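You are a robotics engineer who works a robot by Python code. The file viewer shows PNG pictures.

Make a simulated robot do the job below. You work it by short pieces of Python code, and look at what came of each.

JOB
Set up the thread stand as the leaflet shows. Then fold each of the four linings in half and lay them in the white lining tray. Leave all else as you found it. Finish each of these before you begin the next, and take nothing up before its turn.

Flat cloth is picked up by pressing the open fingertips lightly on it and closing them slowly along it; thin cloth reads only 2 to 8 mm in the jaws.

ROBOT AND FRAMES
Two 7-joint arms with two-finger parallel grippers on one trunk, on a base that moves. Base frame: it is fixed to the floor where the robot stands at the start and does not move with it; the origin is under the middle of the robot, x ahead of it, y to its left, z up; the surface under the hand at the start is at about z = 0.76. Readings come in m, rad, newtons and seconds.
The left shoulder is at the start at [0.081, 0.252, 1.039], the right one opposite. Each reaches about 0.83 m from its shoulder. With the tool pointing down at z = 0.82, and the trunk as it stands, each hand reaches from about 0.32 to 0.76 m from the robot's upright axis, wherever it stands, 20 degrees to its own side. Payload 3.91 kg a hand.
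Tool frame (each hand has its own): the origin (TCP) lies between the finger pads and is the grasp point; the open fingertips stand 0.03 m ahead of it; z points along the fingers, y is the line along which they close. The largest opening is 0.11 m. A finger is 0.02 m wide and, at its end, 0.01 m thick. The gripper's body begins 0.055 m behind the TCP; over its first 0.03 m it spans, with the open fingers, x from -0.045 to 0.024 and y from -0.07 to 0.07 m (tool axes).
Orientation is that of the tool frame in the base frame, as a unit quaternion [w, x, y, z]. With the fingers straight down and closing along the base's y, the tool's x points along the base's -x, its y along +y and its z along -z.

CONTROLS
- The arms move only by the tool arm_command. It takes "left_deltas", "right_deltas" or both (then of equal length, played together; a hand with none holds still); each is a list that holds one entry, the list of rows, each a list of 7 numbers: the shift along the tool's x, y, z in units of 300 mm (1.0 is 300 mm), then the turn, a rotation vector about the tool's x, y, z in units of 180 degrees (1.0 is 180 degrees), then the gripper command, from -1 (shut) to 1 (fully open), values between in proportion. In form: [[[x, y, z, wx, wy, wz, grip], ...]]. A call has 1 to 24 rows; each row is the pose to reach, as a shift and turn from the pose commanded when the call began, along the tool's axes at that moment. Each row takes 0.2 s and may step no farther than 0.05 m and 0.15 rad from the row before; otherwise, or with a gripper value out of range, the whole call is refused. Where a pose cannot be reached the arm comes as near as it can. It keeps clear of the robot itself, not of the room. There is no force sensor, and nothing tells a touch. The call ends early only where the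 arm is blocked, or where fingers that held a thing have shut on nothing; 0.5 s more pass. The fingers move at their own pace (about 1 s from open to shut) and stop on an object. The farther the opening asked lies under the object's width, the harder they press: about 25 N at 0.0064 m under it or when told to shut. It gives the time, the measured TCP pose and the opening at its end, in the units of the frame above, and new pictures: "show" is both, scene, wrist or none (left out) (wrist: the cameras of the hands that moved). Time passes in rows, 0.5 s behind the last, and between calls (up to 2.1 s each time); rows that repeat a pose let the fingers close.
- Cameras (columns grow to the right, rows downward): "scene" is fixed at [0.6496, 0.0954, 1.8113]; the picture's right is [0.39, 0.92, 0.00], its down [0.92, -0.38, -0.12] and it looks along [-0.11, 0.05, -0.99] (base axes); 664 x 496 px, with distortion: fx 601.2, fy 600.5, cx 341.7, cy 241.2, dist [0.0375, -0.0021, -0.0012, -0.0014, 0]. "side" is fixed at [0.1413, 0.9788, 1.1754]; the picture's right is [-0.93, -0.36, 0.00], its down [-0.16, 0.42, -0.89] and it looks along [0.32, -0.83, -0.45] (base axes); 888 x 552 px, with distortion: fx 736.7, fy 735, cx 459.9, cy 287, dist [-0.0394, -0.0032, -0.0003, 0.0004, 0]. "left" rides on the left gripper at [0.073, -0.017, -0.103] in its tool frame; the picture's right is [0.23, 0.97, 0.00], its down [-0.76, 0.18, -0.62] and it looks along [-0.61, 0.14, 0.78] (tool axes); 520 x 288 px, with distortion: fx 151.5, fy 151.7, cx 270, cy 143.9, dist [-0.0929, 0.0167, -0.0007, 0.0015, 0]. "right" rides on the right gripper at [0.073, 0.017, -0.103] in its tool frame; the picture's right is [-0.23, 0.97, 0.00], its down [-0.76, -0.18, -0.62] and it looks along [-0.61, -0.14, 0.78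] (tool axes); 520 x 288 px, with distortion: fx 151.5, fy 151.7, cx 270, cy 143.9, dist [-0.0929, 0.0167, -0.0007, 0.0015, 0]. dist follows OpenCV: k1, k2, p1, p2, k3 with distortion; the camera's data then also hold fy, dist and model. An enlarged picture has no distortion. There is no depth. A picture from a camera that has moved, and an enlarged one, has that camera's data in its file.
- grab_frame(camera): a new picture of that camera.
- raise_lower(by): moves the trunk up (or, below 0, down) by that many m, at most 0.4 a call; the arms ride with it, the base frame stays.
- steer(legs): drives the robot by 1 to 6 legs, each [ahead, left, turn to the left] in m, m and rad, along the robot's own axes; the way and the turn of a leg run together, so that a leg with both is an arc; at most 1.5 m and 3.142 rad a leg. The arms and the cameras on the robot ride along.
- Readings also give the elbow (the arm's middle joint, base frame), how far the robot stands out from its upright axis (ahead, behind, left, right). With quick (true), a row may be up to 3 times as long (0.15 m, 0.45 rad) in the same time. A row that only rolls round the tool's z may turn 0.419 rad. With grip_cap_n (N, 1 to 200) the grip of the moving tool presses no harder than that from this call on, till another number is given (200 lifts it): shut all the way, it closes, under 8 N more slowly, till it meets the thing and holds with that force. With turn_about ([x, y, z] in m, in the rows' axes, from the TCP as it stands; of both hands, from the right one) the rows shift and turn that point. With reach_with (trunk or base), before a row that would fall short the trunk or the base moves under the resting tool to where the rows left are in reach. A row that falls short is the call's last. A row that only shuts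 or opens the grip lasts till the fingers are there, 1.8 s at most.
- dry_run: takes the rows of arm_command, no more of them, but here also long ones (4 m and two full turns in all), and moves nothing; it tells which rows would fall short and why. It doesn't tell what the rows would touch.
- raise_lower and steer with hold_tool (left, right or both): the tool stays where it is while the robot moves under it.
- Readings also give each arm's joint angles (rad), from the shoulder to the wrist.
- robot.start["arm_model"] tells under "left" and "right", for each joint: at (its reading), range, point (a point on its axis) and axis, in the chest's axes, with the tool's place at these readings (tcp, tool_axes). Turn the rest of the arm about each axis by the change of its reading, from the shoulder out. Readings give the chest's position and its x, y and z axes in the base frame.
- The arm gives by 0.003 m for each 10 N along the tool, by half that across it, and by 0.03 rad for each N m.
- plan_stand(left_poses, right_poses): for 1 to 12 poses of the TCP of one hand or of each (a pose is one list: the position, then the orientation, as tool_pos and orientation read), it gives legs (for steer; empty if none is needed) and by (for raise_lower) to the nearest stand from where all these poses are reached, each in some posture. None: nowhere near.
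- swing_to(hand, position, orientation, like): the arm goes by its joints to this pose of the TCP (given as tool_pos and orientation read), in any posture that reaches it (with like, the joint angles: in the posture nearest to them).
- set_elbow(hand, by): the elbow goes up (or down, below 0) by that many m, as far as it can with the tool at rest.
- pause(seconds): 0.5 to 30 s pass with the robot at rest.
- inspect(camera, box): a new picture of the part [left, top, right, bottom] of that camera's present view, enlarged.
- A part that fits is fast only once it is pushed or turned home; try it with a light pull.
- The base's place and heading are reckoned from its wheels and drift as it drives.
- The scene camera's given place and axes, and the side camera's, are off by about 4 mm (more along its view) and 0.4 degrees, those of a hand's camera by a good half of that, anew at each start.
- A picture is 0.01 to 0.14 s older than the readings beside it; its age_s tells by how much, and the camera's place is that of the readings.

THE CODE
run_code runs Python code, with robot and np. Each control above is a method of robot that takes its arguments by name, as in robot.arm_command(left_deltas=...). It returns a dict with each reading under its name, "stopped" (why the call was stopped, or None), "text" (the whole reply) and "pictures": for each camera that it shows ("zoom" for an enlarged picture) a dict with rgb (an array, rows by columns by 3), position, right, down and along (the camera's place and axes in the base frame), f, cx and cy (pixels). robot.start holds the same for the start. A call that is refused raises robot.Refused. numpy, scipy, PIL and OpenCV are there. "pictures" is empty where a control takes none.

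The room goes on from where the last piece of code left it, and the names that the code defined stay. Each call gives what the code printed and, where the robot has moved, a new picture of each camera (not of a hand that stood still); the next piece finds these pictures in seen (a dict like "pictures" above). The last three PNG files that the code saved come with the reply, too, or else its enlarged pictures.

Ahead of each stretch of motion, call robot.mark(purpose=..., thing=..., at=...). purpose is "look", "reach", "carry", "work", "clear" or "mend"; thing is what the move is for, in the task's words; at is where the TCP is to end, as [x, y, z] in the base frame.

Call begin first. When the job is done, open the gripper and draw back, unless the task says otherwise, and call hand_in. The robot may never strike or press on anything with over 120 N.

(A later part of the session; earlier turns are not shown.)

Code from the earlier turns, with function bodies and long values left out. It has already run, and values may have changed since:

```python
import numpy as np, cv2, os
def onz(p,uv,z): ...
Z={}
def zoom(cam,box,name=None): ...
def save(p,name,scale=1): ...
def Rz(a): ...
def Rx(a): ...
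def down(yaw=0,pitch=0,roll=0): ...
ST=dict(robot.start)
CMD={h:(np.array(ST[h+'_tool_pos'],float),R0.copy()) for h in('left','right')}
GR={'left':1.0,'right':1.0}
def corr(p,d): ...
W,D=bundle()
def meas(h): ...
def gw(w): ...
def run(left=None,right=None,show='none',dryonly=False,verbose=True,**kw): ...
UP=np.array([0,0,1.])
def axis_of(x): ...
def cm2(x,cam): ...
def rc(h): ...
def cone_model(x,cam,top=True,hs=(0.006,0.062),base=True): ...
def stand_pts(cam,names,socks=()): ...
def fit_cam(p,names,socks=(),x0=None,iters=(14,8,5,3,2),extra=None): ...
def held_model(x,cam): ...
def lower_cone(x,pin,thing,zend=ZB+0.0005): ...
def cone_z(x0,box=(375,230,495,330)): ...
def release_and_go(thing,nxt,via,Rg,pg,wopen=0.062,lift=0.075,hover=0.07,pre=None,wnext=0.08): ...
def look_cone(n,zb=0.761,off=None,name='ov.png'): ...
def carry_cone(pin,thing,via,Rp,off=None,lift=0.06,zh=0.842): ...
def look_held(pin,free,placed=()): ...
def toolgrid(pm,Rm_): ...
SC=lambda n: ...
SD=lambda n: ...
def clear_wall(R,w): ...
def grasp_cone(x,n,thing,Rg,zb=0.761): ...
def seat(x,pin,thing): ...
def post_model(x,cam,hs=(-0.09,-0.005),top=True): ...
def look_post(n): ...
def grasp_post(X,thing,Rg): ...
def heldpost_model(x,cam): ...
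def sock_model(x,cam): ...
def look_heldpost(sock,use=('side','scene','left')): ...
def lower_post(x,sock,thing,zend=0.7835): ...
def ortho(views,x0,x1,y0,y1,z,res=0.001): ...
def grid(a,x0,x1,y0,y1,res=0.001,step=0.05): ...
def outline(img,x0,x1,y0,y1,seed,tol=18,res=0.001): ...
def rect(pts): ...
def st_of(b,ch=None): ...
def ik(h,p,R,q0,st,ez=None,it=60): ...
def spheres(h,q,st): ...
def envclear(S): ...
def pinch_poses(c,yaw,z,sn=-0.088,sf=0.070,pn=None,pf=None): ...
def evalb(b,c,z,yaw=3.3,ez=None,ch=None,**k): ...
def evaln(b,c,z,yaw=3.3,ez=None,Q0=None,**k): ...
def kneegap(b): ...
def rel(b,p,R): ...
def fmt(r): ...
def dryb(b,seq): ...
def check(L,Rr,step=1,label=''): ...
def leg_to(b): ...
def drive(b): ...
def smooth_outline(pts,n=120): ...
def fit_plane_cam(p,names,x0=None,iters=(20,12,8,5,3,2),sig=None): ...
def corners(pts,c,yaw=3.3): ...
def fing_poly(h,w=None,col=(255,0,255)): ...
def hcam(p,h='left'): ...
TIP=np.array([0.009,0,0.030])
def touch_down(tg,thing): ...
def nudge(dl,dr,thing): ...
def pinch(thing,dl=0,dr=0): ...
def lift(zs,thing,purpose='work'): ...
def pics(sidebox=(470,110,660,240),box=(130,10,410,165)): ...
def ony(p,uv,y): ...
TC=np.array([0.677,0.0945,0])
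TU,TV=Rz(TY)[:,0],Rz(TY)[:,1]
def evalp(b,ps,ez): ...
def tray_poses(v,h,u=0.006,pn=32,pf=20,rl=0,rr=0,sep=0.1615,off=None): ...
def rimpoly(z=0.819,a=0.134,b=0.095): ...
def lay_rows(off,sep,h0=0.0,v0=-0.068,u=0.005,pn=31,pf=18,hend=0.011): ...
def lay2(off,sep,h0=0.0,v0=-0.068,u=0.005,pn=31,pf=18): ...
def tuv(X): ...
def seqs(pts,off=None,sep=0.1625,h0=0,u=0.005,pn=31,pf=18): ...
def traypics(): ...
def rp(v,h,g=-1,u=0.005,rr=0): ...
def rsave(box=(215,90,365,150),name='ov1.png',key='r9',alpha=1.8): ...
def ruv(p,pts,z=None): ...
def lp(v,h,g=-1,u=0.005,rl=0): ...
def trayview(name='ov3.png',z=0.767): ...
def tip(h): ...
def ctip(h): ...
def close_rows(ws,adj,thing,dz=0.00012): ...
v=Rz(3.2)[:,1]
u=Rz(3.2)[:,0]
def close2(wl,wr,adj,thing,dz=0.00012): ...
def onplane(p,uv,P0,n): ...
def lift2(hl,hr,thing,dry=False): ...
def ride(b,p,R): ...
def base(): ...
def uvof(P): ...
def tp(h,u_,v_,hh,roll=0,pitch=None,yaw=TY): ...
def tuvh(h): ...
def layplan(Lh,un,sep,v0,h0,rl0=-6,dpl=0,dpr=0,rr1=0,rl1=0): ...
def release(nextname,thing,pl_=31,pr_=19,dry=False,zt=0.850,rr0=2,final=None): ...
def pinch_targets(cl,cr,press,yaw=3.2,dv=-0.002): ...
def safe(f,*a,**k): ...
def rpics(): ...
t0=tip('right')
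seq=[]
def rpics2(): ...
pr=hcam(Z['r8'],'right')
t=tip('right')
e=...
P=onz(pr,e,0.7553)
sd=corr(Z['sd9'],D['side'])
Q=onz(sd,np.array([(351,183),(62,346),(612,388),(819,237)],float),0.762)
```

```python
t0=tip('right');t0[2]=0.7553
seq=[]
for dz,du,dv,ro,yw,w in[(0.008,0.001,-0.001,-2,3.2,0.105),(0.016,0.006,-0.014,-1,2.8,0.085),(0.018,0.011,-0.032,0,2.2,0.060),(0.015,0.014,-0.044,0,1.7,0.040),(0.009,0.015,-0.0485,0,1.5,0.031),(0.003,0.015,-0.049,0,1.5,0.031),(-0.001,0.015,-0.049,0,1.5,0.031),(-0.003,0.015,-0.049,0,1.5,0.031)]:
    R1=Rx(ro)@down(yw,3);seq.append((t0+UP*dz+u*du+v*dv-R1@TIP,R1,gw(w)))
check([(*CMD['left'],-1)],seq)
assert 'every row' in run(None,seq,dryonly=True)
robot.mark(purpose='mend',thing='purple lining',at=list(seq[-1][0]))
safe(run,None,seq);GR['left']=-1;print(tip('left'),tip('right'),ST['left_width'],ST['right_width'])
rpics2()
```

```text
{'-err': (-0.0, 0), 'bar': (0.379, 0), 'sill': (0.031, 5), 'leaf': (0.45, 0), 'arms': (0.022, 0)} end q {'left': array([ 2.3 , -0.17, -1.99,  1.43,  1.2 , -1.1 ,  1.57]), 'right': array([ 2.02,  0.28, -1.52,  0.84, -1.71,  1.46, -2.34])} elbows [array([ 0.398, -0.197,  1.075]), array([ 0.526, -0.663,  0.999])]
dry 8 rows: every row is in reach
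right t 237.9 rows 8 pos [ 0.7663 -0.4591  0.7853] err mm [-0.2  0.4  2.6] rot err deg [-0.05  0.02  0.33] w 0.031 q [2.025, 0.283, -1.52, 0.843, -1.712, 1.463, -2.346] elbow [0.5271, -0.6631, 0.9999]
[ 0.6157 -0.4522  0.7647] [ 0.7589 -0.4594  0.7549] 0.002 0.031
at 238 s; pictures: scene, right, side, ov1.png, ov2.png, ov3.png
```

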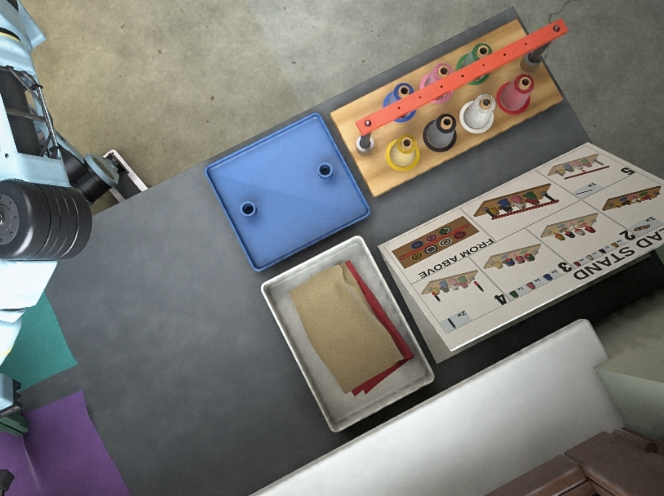

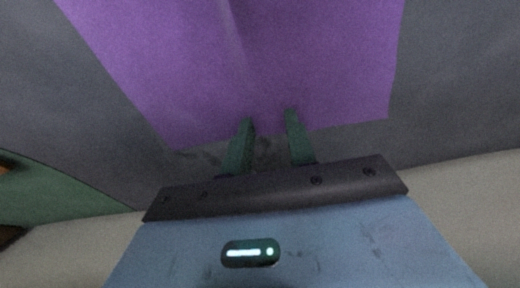

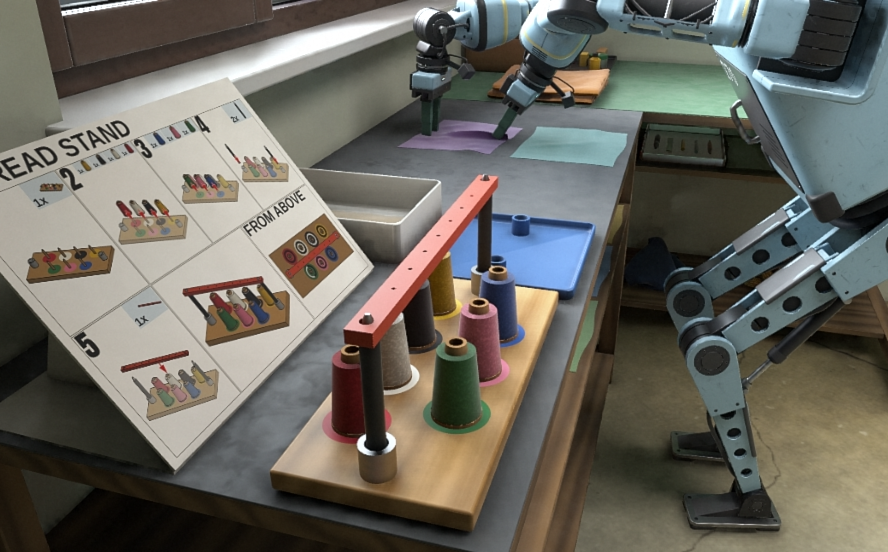

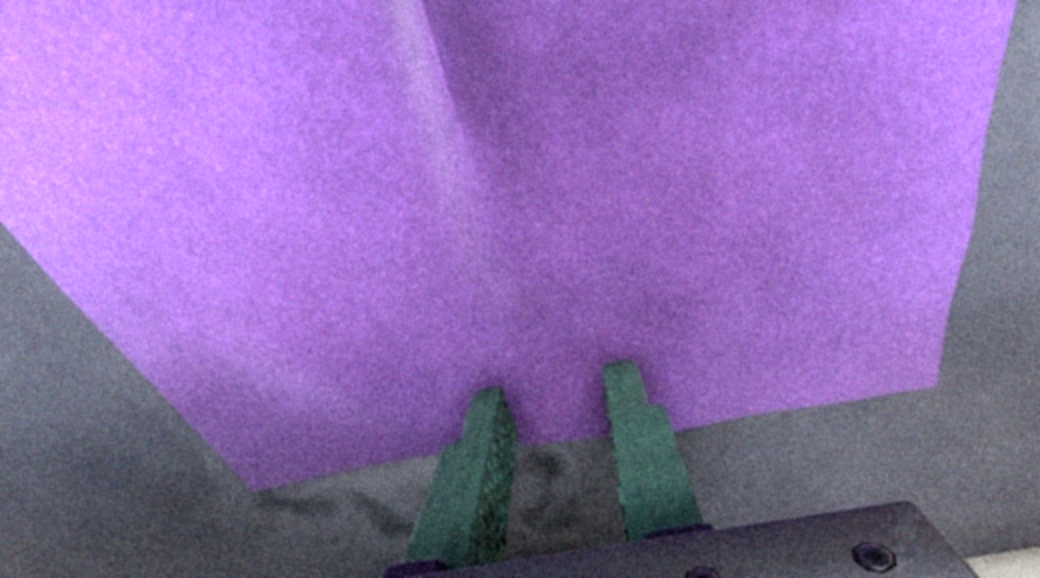

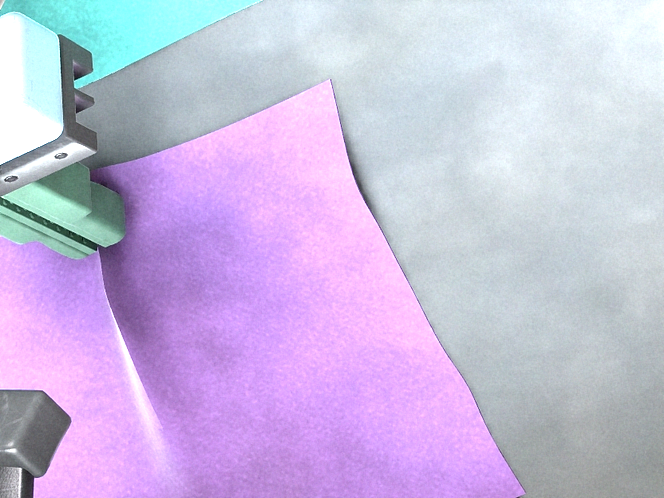

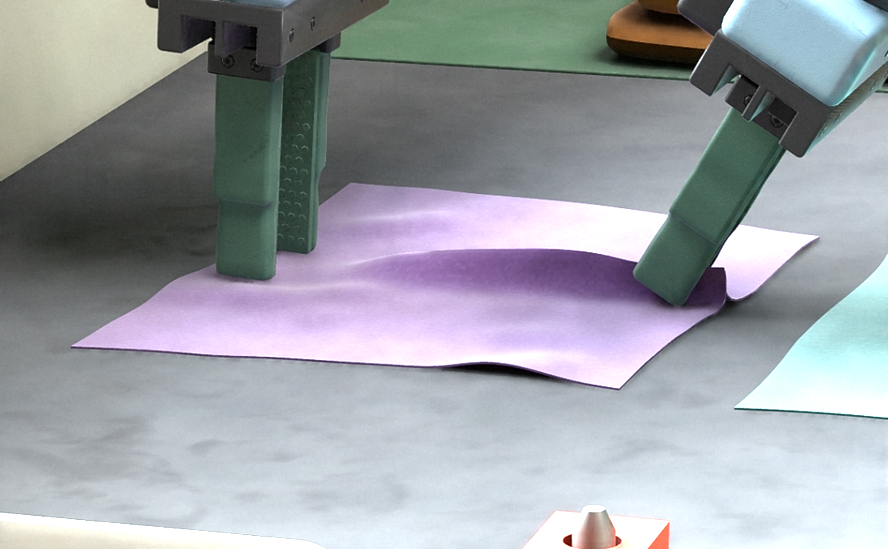

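```python
pr=hcam(Z['r8'],'right');t=tip('right')
e=np.array([(256,492),(435,456),(520,444),(608,438),(677,431),(937,386)])/2
P=onz(pr,e,0.7553);E=np.c_[(P-t)@u,(P-t)@v];print(np.round(E*1000,1).tolist())
if abs(E[0,1]+E[-1,1])<0.010:
    t0=ctip('right');R1=CMD['right'][1]
    seq=[(t0+UP*dz-R1@TIP,R1,gw(w)) for dz,w in[(-0.0003,0.026),(-0.0006,0.021),(-0.0003,0.016)]]
    robot.mark(purpose='mend',thing='purple lining',at=list(seq[-1][0]))
    safe(run,None,seq);GR['left']=-1;print(tip('left'),tip('right'),ST['left_width'],ST['right_width'])
    rpics()
```

```text
[[19.0, -123.0], [20.2, -49.0], [23.0, -17.6], [28.4, 13.1], [31.7, 36.9], [35.2, 120.4]]
right t 239.7 rows 3 pos [ 0.7667 -0.4588  0.7853] err mm [0.2 0.7 2.9] rot err deg [-0.28 -0.1   0.33] w 0.0148 q [2.026, 0.279, -1.522, 0.84, -1.714, 1.463, -2.347] elbow [0.527, -0.6619, 1.0002]
[ 0.6157 -0.4522  0.7647] [ 0.7593 -0.4592  0.7549] 0.002 0.0148
at 240 s; pictures: scene, right, side, ov1.png, ov2.png, ov3.png
```

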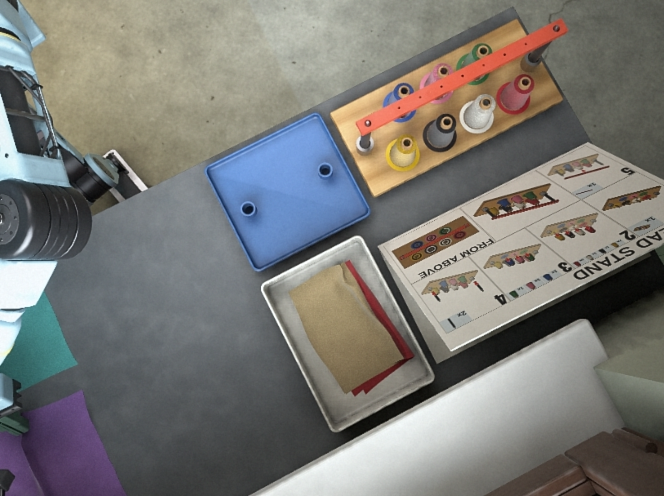

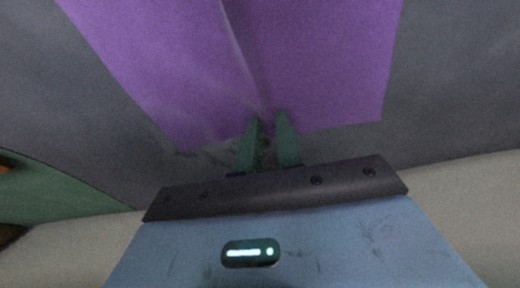

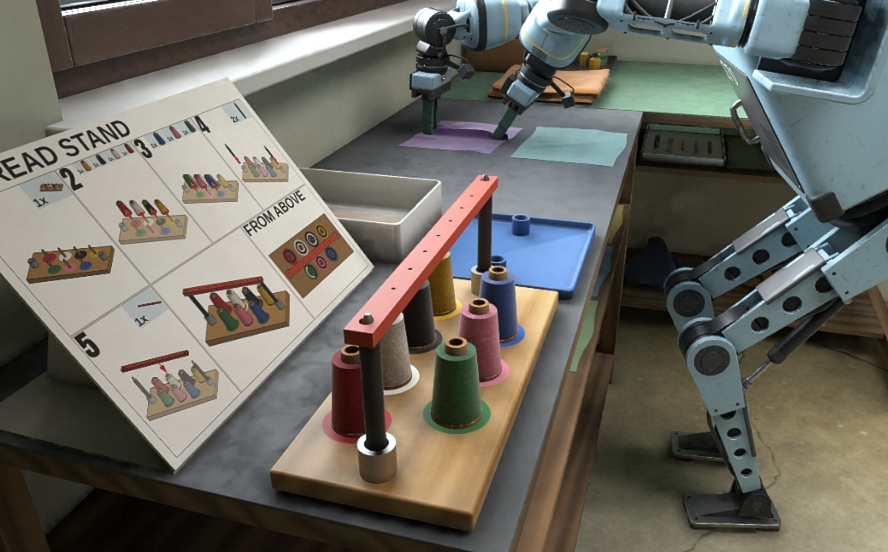

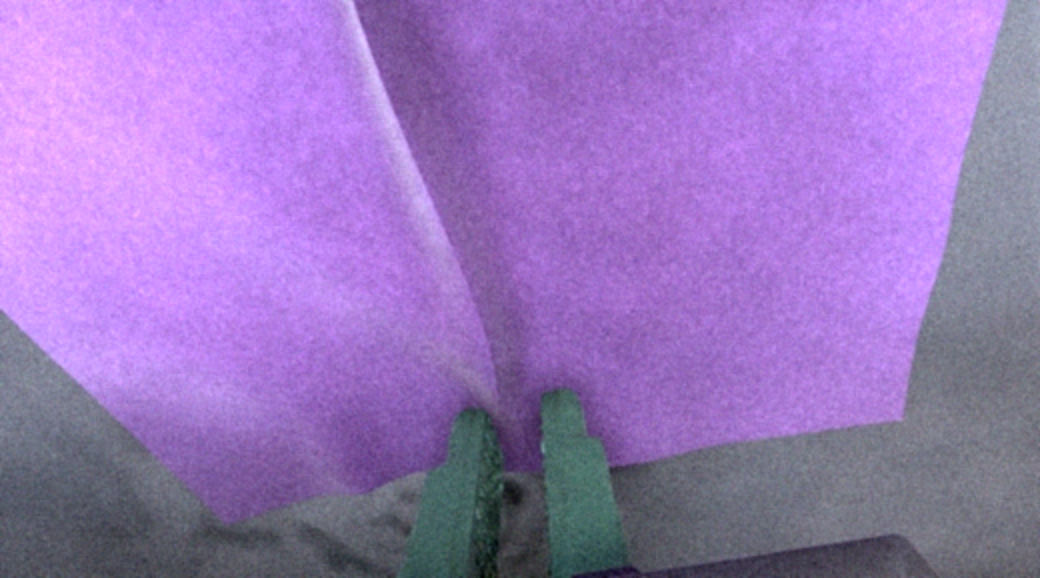

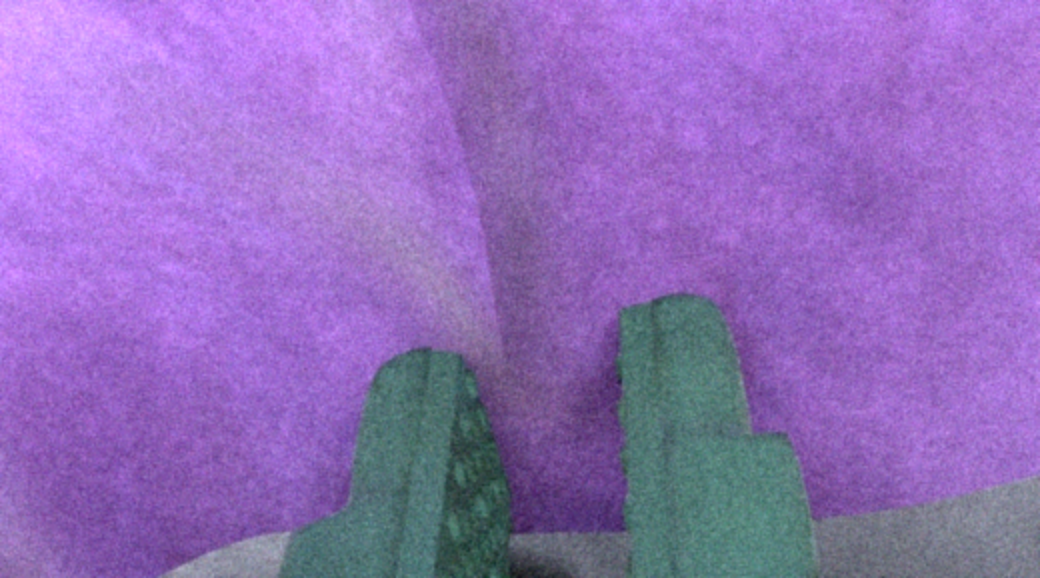

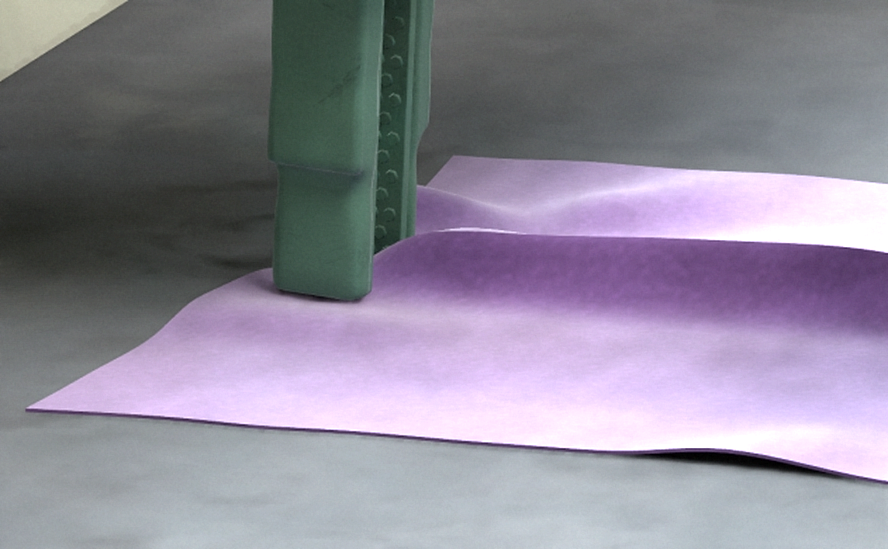

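```python
pr=hcam(Z['r8'],'right');t=tip('right')
e=np.array([(230,524),(280,506),(330,494),(365,493),(395,478),(425,470),(505,471),(543,470),(612,468),(660,459),(720,444),(800,432),(903,420)])/2
P=onz(pr,e,0.7553);E=np.c_[(P-t)@u,(P-t)@v];print(np.round(E*1000,1).tolist())
save(cv2.convertScaleAbs(zoom('side',[412,115,452,140],'sd9')['rgb'],alpha=2.0,beta=0),'ov3.png')
save(cv2.convertScaleAbs(zoom('left',[225,120,305,165],'l9')['rgb'],alpha=1.6,beta=0),'ov2.png',2)
```

```text
[[22.0, -111.4], [18.9, -89.2], [18.4, -69.8], [21.0, -58.1], [17.6, -45.5], [17.0, -34.6], [24.1, -9.5], [26.9, 2.7], [32.0, 24.7], [32.3, 40.3], [31.2, 59.1], [32.9, 83.1], [36.3, 113.2]]
at 240 s; pictures: ov3.png, ov2.png
```

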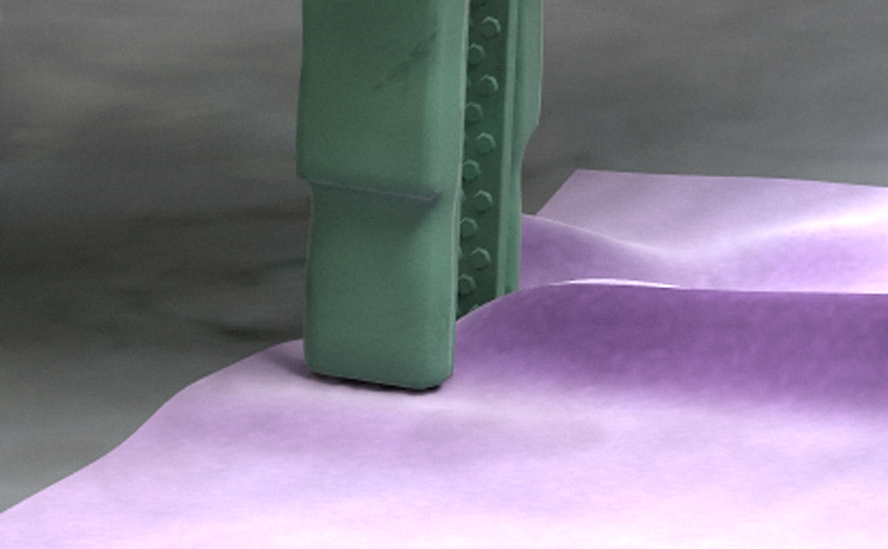

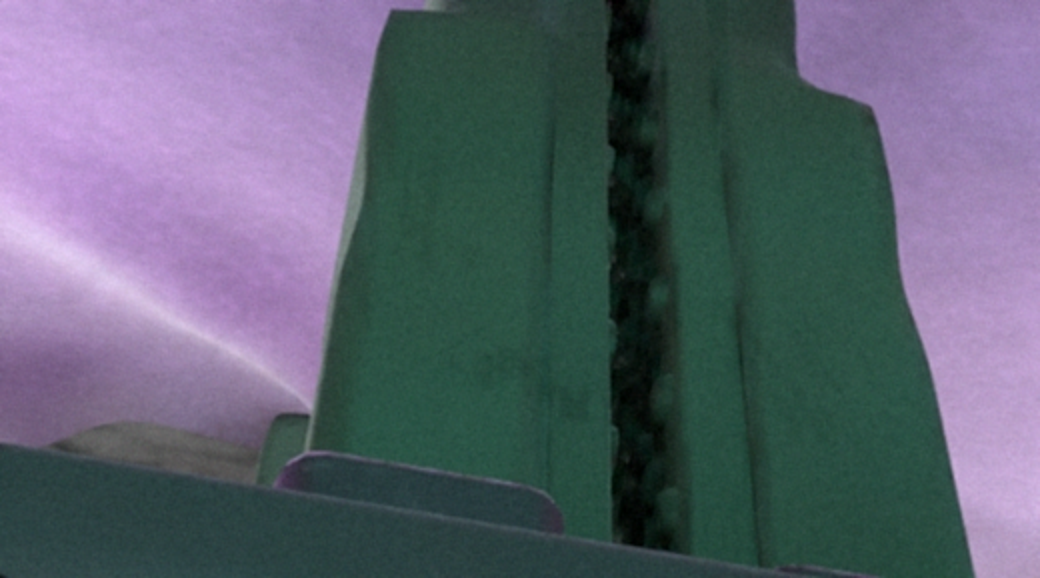

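```python
t0=tip('right');t0[2]=0.7549;t0[:2]=ctip('right')[:2];R1=CMD['right'][1]
seq=[(t0+UP*dz-R1@TIP,R1,(gw(w) if w else -1)) for dz,w in[(-0.0026,0.010),(-0.002,0),(-0.0012,0),(-0.0004,0)]]
robot.mark(purpose='mend',thing='purple lining',at=list(seq[-1][0]))
safe(run,None,seq);GR['left']=-1;GR['right']=-1;print(tip('left'),tip('right'),ST['left_width'],ST['right_width'])
rpics()
```

```text
right t 245.7 rows 4 pos [ 0.7664 -0.4592  0.7854] err mm [-0.1  0.3  0.5] rot err deg [-0.04  0.14 -0.01] w 0.002 q [2.025, 0.283, -1.52, 0.843, -1.71, 1.463, -2.344] elbow [0.527, -0.6631, 1.0002]
[ 0.6158 -0.4522  0.7646] [ 0.7589 -0.4594  0.755 ] 0.002 0.002
at 246 s; pictures: scene, right, side, ov1.png, ov2.png, ov3.png
```

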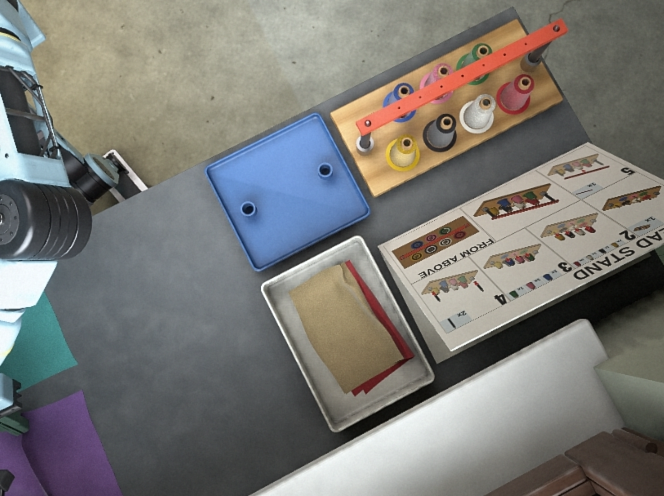

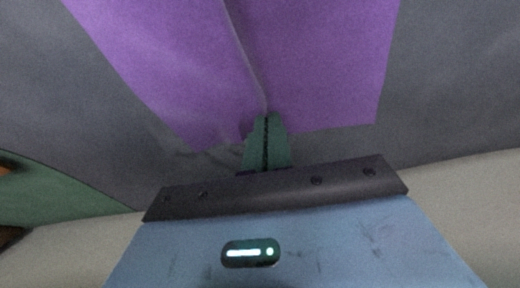

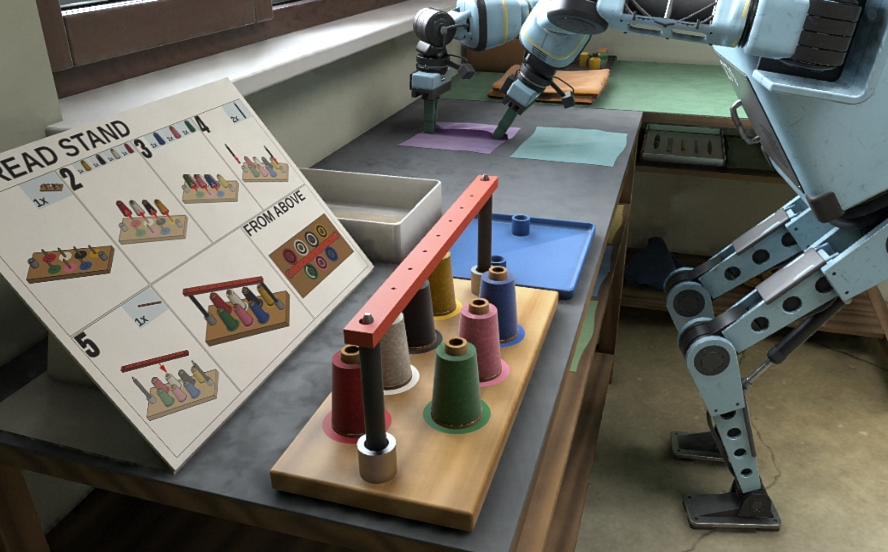

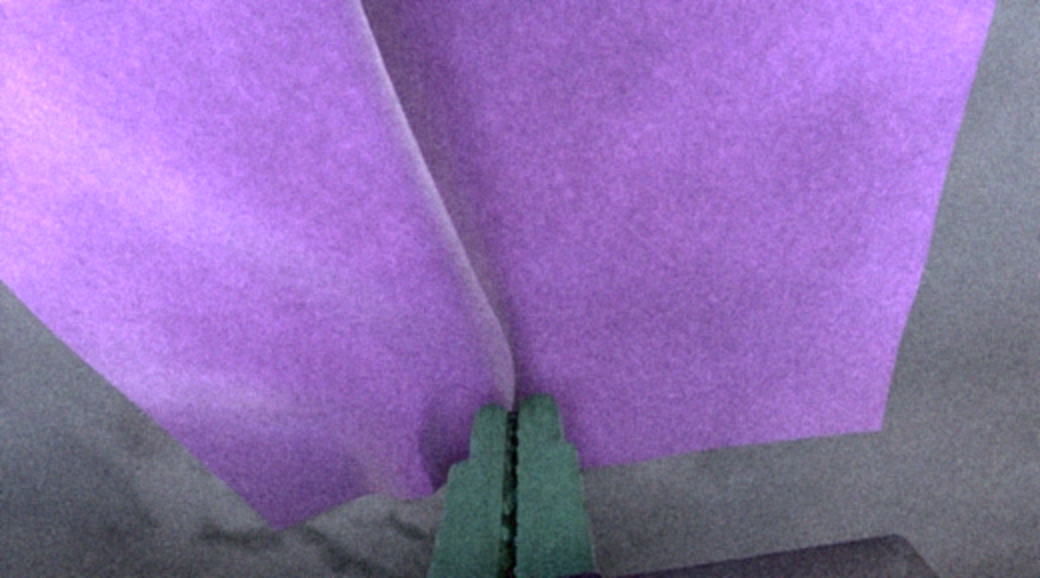

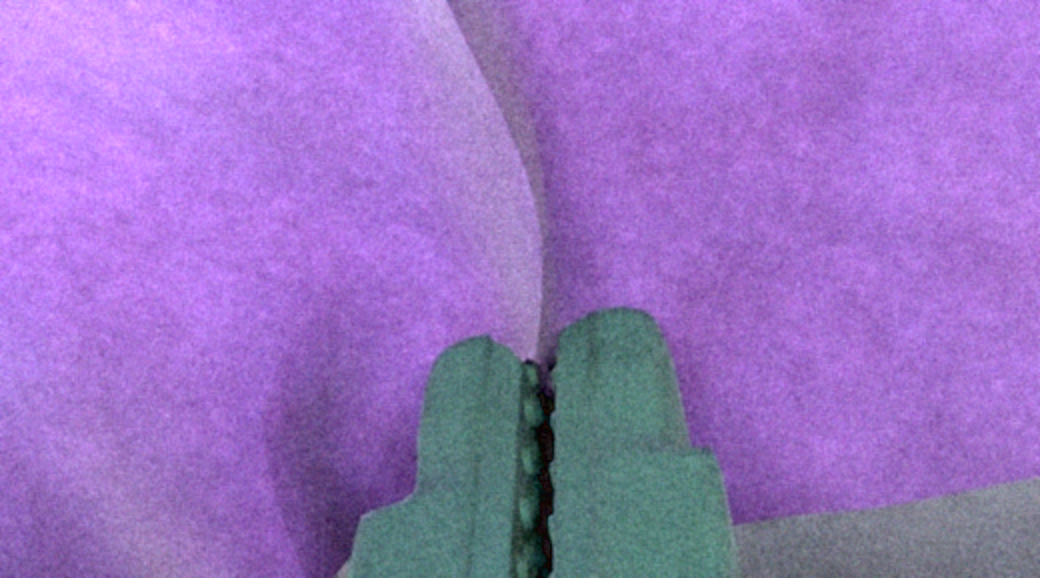

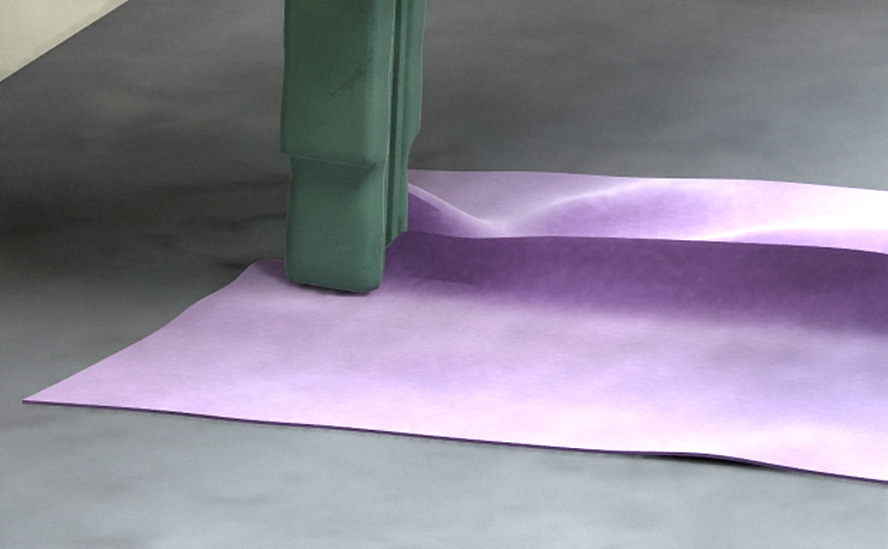

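```python
tl=tip('left');tr=tip('right');Rl=CMD['left'][1]
def liftrows(zs,pts,kr=1.0):
    s={'left':[],'right':[]}
    for z,pt in zip(zs,pts):
        R1=down(1.5+1.7*(pt-3)/12,pt)
        s['left'].append((tl+UP*z-Rl@TIP,Rl,-1));s['right'].append((tr+UP*z*kr+u*0.001*(pt-3)/12-R1@TIP,R1,-1))
    return s
s=liftrows([0.004,0.011,0.020,0.030],[3,3.5,4.5,6])
robot.mark(purpose='work',thing='purple lining',at=list(s['left'][-1][0]))
safe(run,s['left'],s['right']);GR['left']=-1;GR['right']=-1
rpics2()
```

```text
left t 247.6 rows 4 pos [ 0.6085 -0.4514  0.8245] err mm [ 0.3  1.5 -0.5] rot err deg [-0.03 -0.    0.11] w 0.002 q [2.34, -0.152, -1.939, 1.452, 1.236, -1.14, 1.541] elbow [0.396, -0.191, 1.09]
right t 247.6 rows 4 pos [ 0.7653 -0.4587  0.8157] err mm [ 0.3  0.5 -0.1] rot err deg [-0.22  0.04  0.01] w 0.002 q [2.07, 0.33, -1.518, 0.958, -1.73, 1.48, -2.285] elbow [0.529, -0.678, 1.0151]
at 248 s; pictures: scene, right, left, side, ov1.png, ov2.png, ov3.png
```

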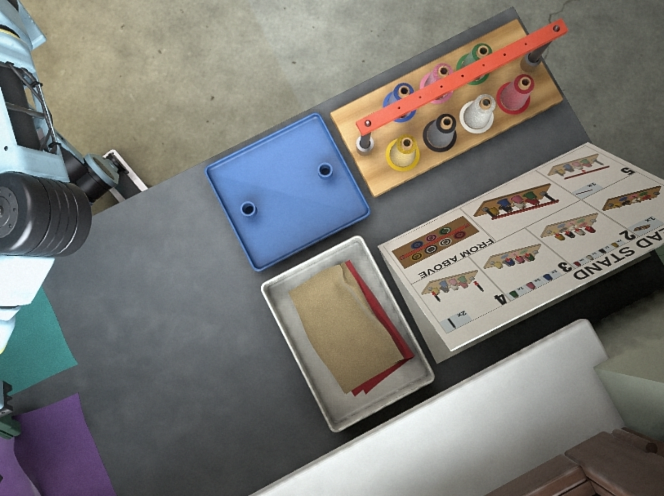

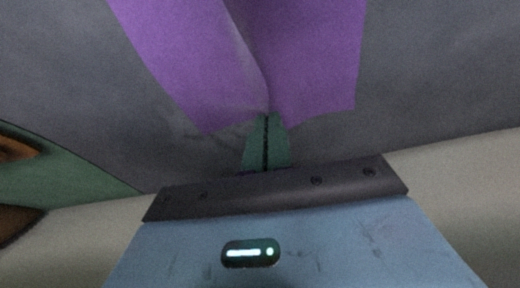

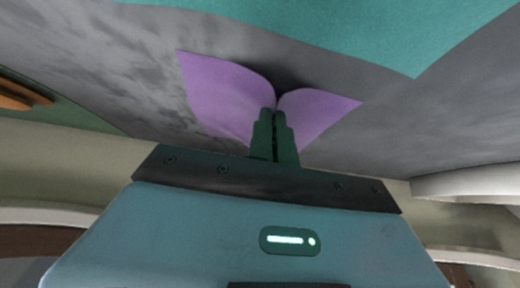

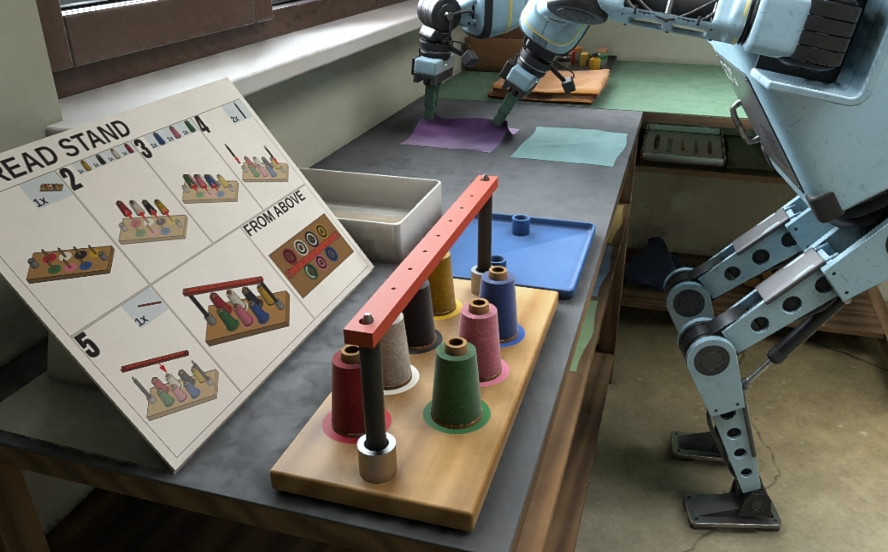

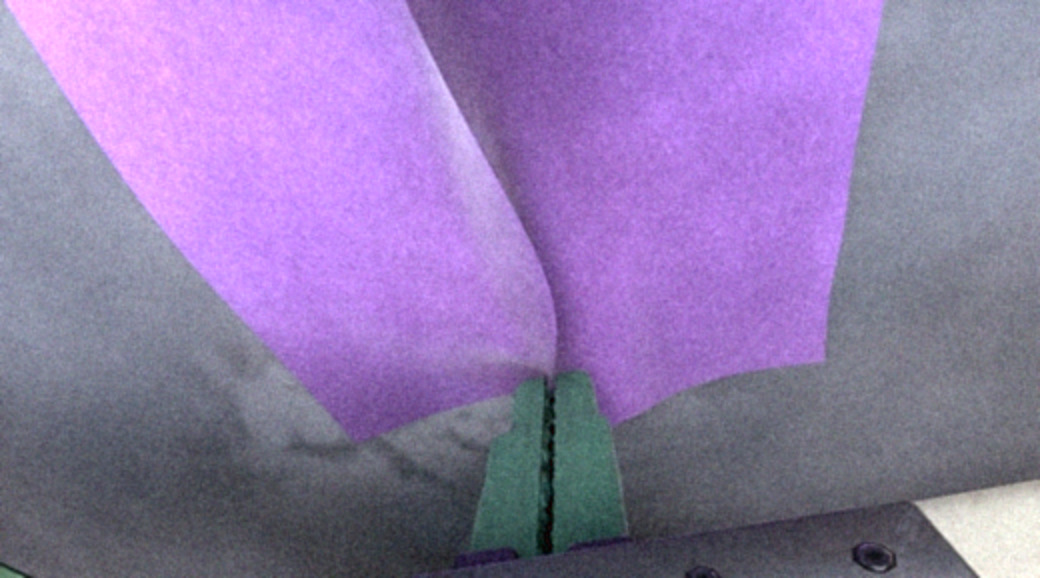

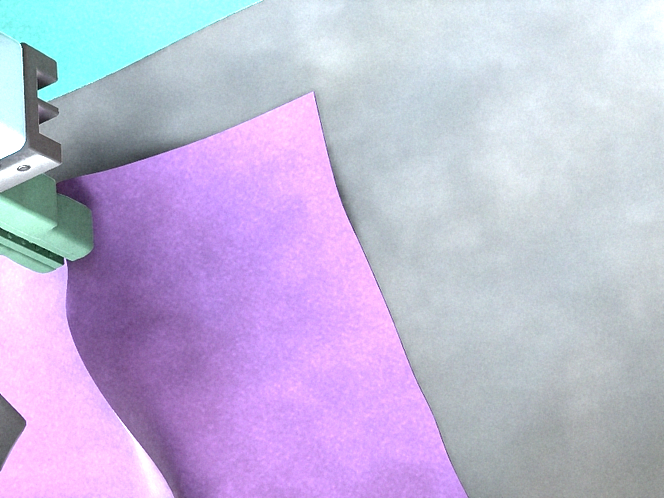

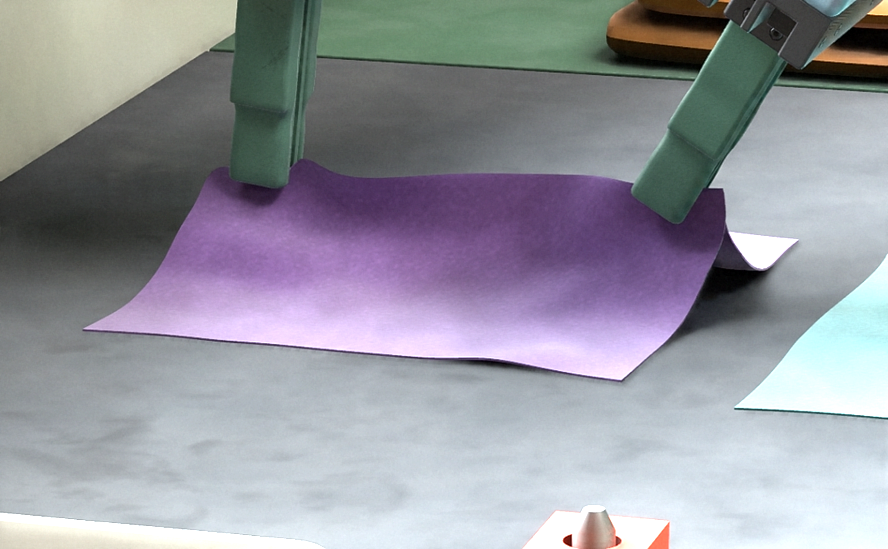

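```python
s=liftrows([0.040,0.058,0.082,0.108,0.134,0.157,0.174,0.184],[7,8.5,10,11.5,13,14,14.7,15],1.01)
check(s['left'],s['right'])
assert 'every row' in run(s['left'],s['right'],dryonly=True)
robot.mark(purpose='work',thing='purple lining',at=list(s['left'][-1][0]))
safe(run,s['left'],s['right']);GR['left']=-1;GR['right']=-1;print(tip('left'),tip('right'))
pics((385,15,565,150),(150,20,390,170))
```

```text
{'-err': (-0.0, 0), 'bar': (0.381, 0), 'sill': (0.044, 1), 'leaf': (0.454, 0), 'arms': (0.022, 7)} end q {'left': array([ 2.56, -0.11, -1.73,  1.41,  1.48, -1.31,  1.35]), 'right': array([ 2.3 ,  0.39, -1.46,  1.12, -1.73,  1.62, -2.22])} elbows [array([ 0.375, -0.184,  1.167]), array([ 0.526, -0.7  ,  1.091])]
dry 8 rows: every row is in reach
left t 249.7 rows 8 pos [ 0.6087 -0.4519  0.9789] err mm [ 0.5  1.  -0.1] rot err deg [-0.03  0.11  0.11] w 0.002 q [2.569, -0.108, -1.738, 1.412, 1.487, -1.302, 1.351] elbow [0.3741, -0.1841, 1.1701]
right t 249.7 rows 8 pos [ 0.7616 -0.4593  0.9721] err mm [ 0.8  0.  -0. ] rot err deg [-0.08  0.16  0.03] w 0.002 q [2.3, 0.387, -1.463, 1.115, -1.73, 1.625, -2.224] elbow [0.526, -0.6978, 1.0921]
[ 0.6162 -0.4512  0.9485] [ 0.7606 -0.4594  0.9408]
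at 250 s; pictures: scene, right, left, side, ov1.png, ov2.png, ov3.png
```

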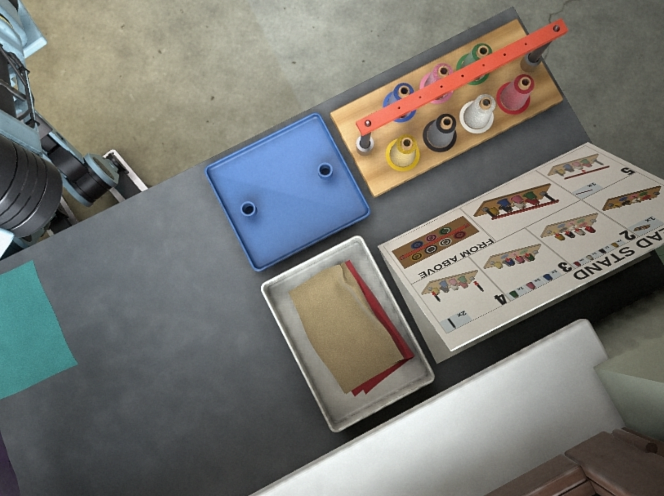

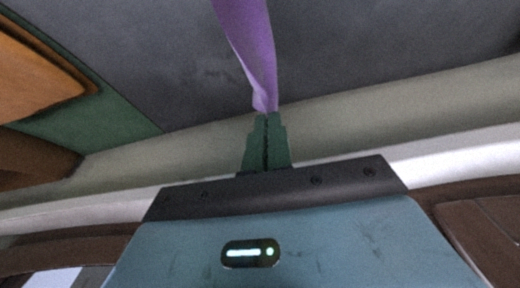

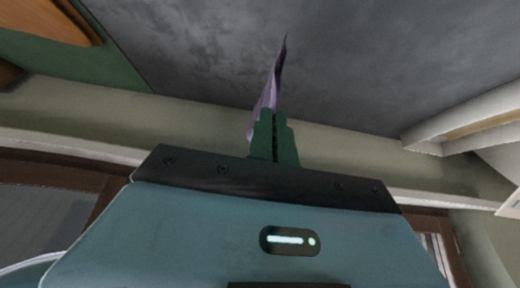

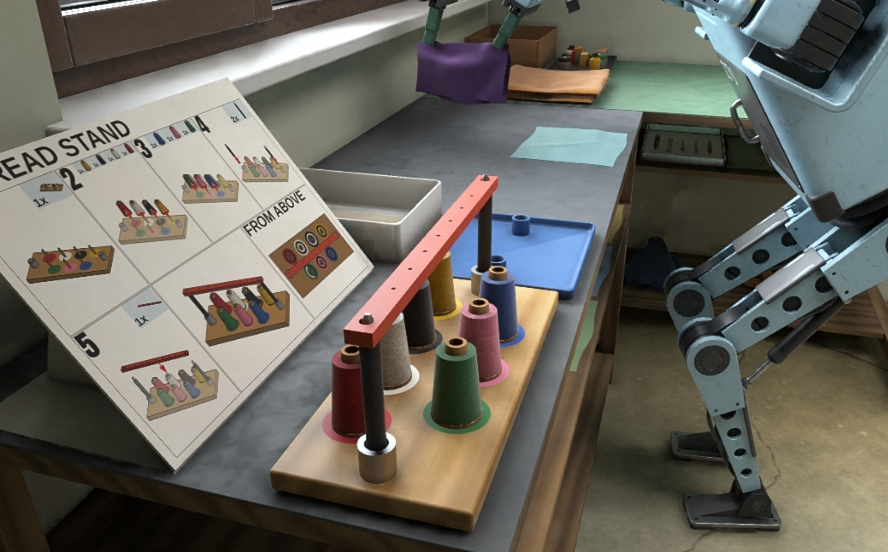

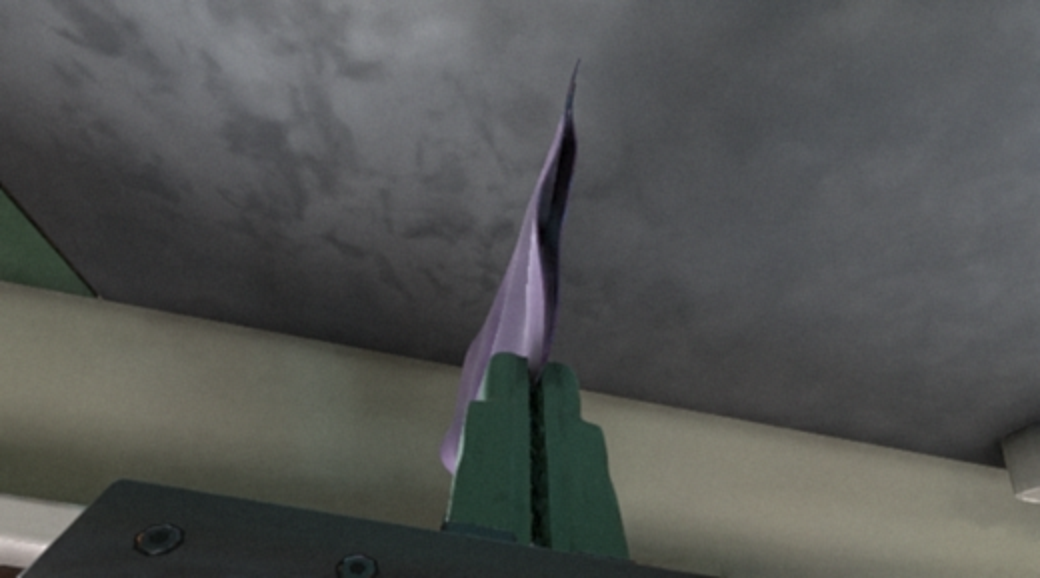

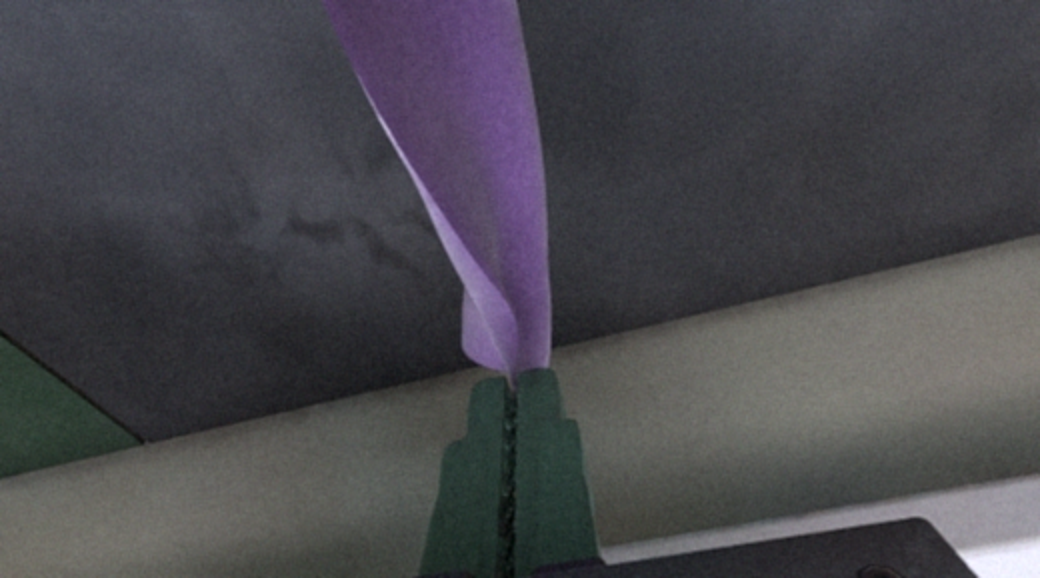

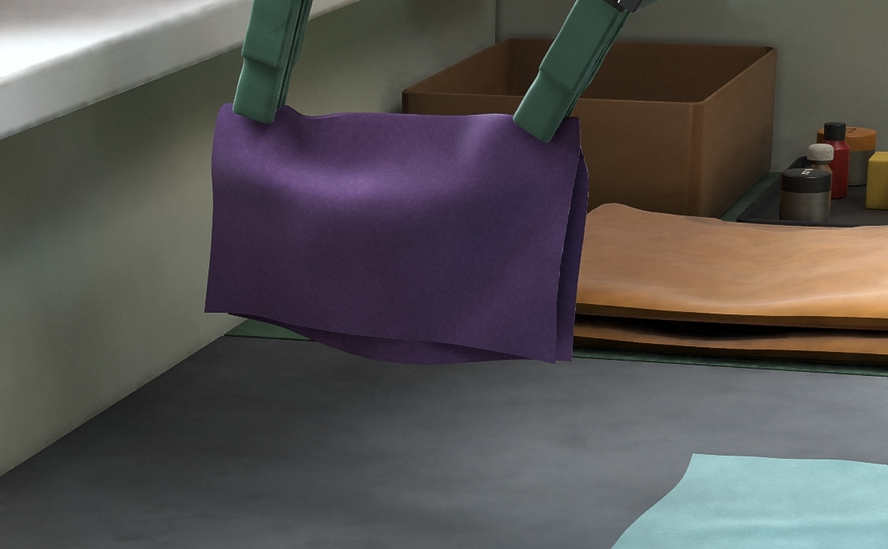

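```python
sd=corr(Z['sd_f'],D['side'])
P0=np.array([0.616,-0.457,0.9]);n_=Rz(0.5)[:,1]
P=onplane(sd,np.array([(546,143),(555,363),(572,361),(270,124),(205,312),(228,315),(430,364),(380,338),(579,118),(220,106)],float),P0,n_);print(np.round(P,4))
print(base(),ST['chest position'],kneegap((0.014,0.02,15.5)),kneegap((0.011,0.015,15.5)),kneegap((0.012,0.025,15.5)))
for b in[(0.012,0.024,15.5),(0.012,0.024,17)]:
  for h in('left','right'):
    p,R=ride(b,*meas(h));t=p+R@TIP;print(b,h,t,[(t-TC)@TU,(t-TC)@TV],kneegap(b))
```

```text
[[ 0.6107 -0.457   0.944 ]
 [ 0.6035 -0.4571  0.8373]
 [ 0.5945 -0.4572  0.839 ]
 [ 0.757  -0.4558  0.9458]
 [ 0.796  -0.4554  0.8493]
 [ 0.7829 -0.4555  0.8487]
 [ 0.6706 -0.4565  0.8317]
 [ 0.698  -0.4563  0.843 ]
 [ 0.5941 -0.4572  0.9565]
 [ 0.7843 -0.4555  0.9532]]
(0.0548, -0.4668, np.float64(14.957621933783905)) [0.1146, -0.4459, 1.0528] 0.09747332650315224 0.10087332650315226 0.09907332650315223
(0.012, 0.024, 15.5) left [0.5732 0.0449 0.9485] [np.float64(-0.10731955865835673), np.float64(-0.041276670703844574)] 0.09915332650315226
(0.012, 0.024, 15.5) right [0.7177 0.0381 0.9408] [np.float64(0.03612931300880459), np.float64(-0.0594346271038239)] 0.09915332650315226
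(0.012, 0.024, 17) left [0.5725 0.0596 0.9485] [np.float64(-0.10690535330505856), np.float64(-0.026579226829654617)] 0.09563143610369526
(0.012, 0.024, 17) right [0.7171 0.0566 0.9408] [np.float64(0.03696968190255687), np.float64(-0.04097590725302673)] 0.09563143610369526
at 250 s; pictures: none, as the robot has not moved
```

```python
robot.mark(purpose='carry',thing='purple lining',at=[0.565,0.04,0.979])
r=drive((0.011,0.018,15.5))
print(tip('left'),tip('right'))
traypics()
```

```text
drove: t 255.3 None [ 0.0089  0.0128 15.5747] L [0.5647, 0.0274, 0.9785] R [0.7177, 0.0224, 0.9716] w 0.002 0.002 chest [0.0705, 0.0281, 1.0528]
[0.5722 0.0282 0.9481] [0.7166 0.0222 0.9403]
at 257 s; pictures: scene, right, left, side, ov1.png, ov2.png, ov3.png
```

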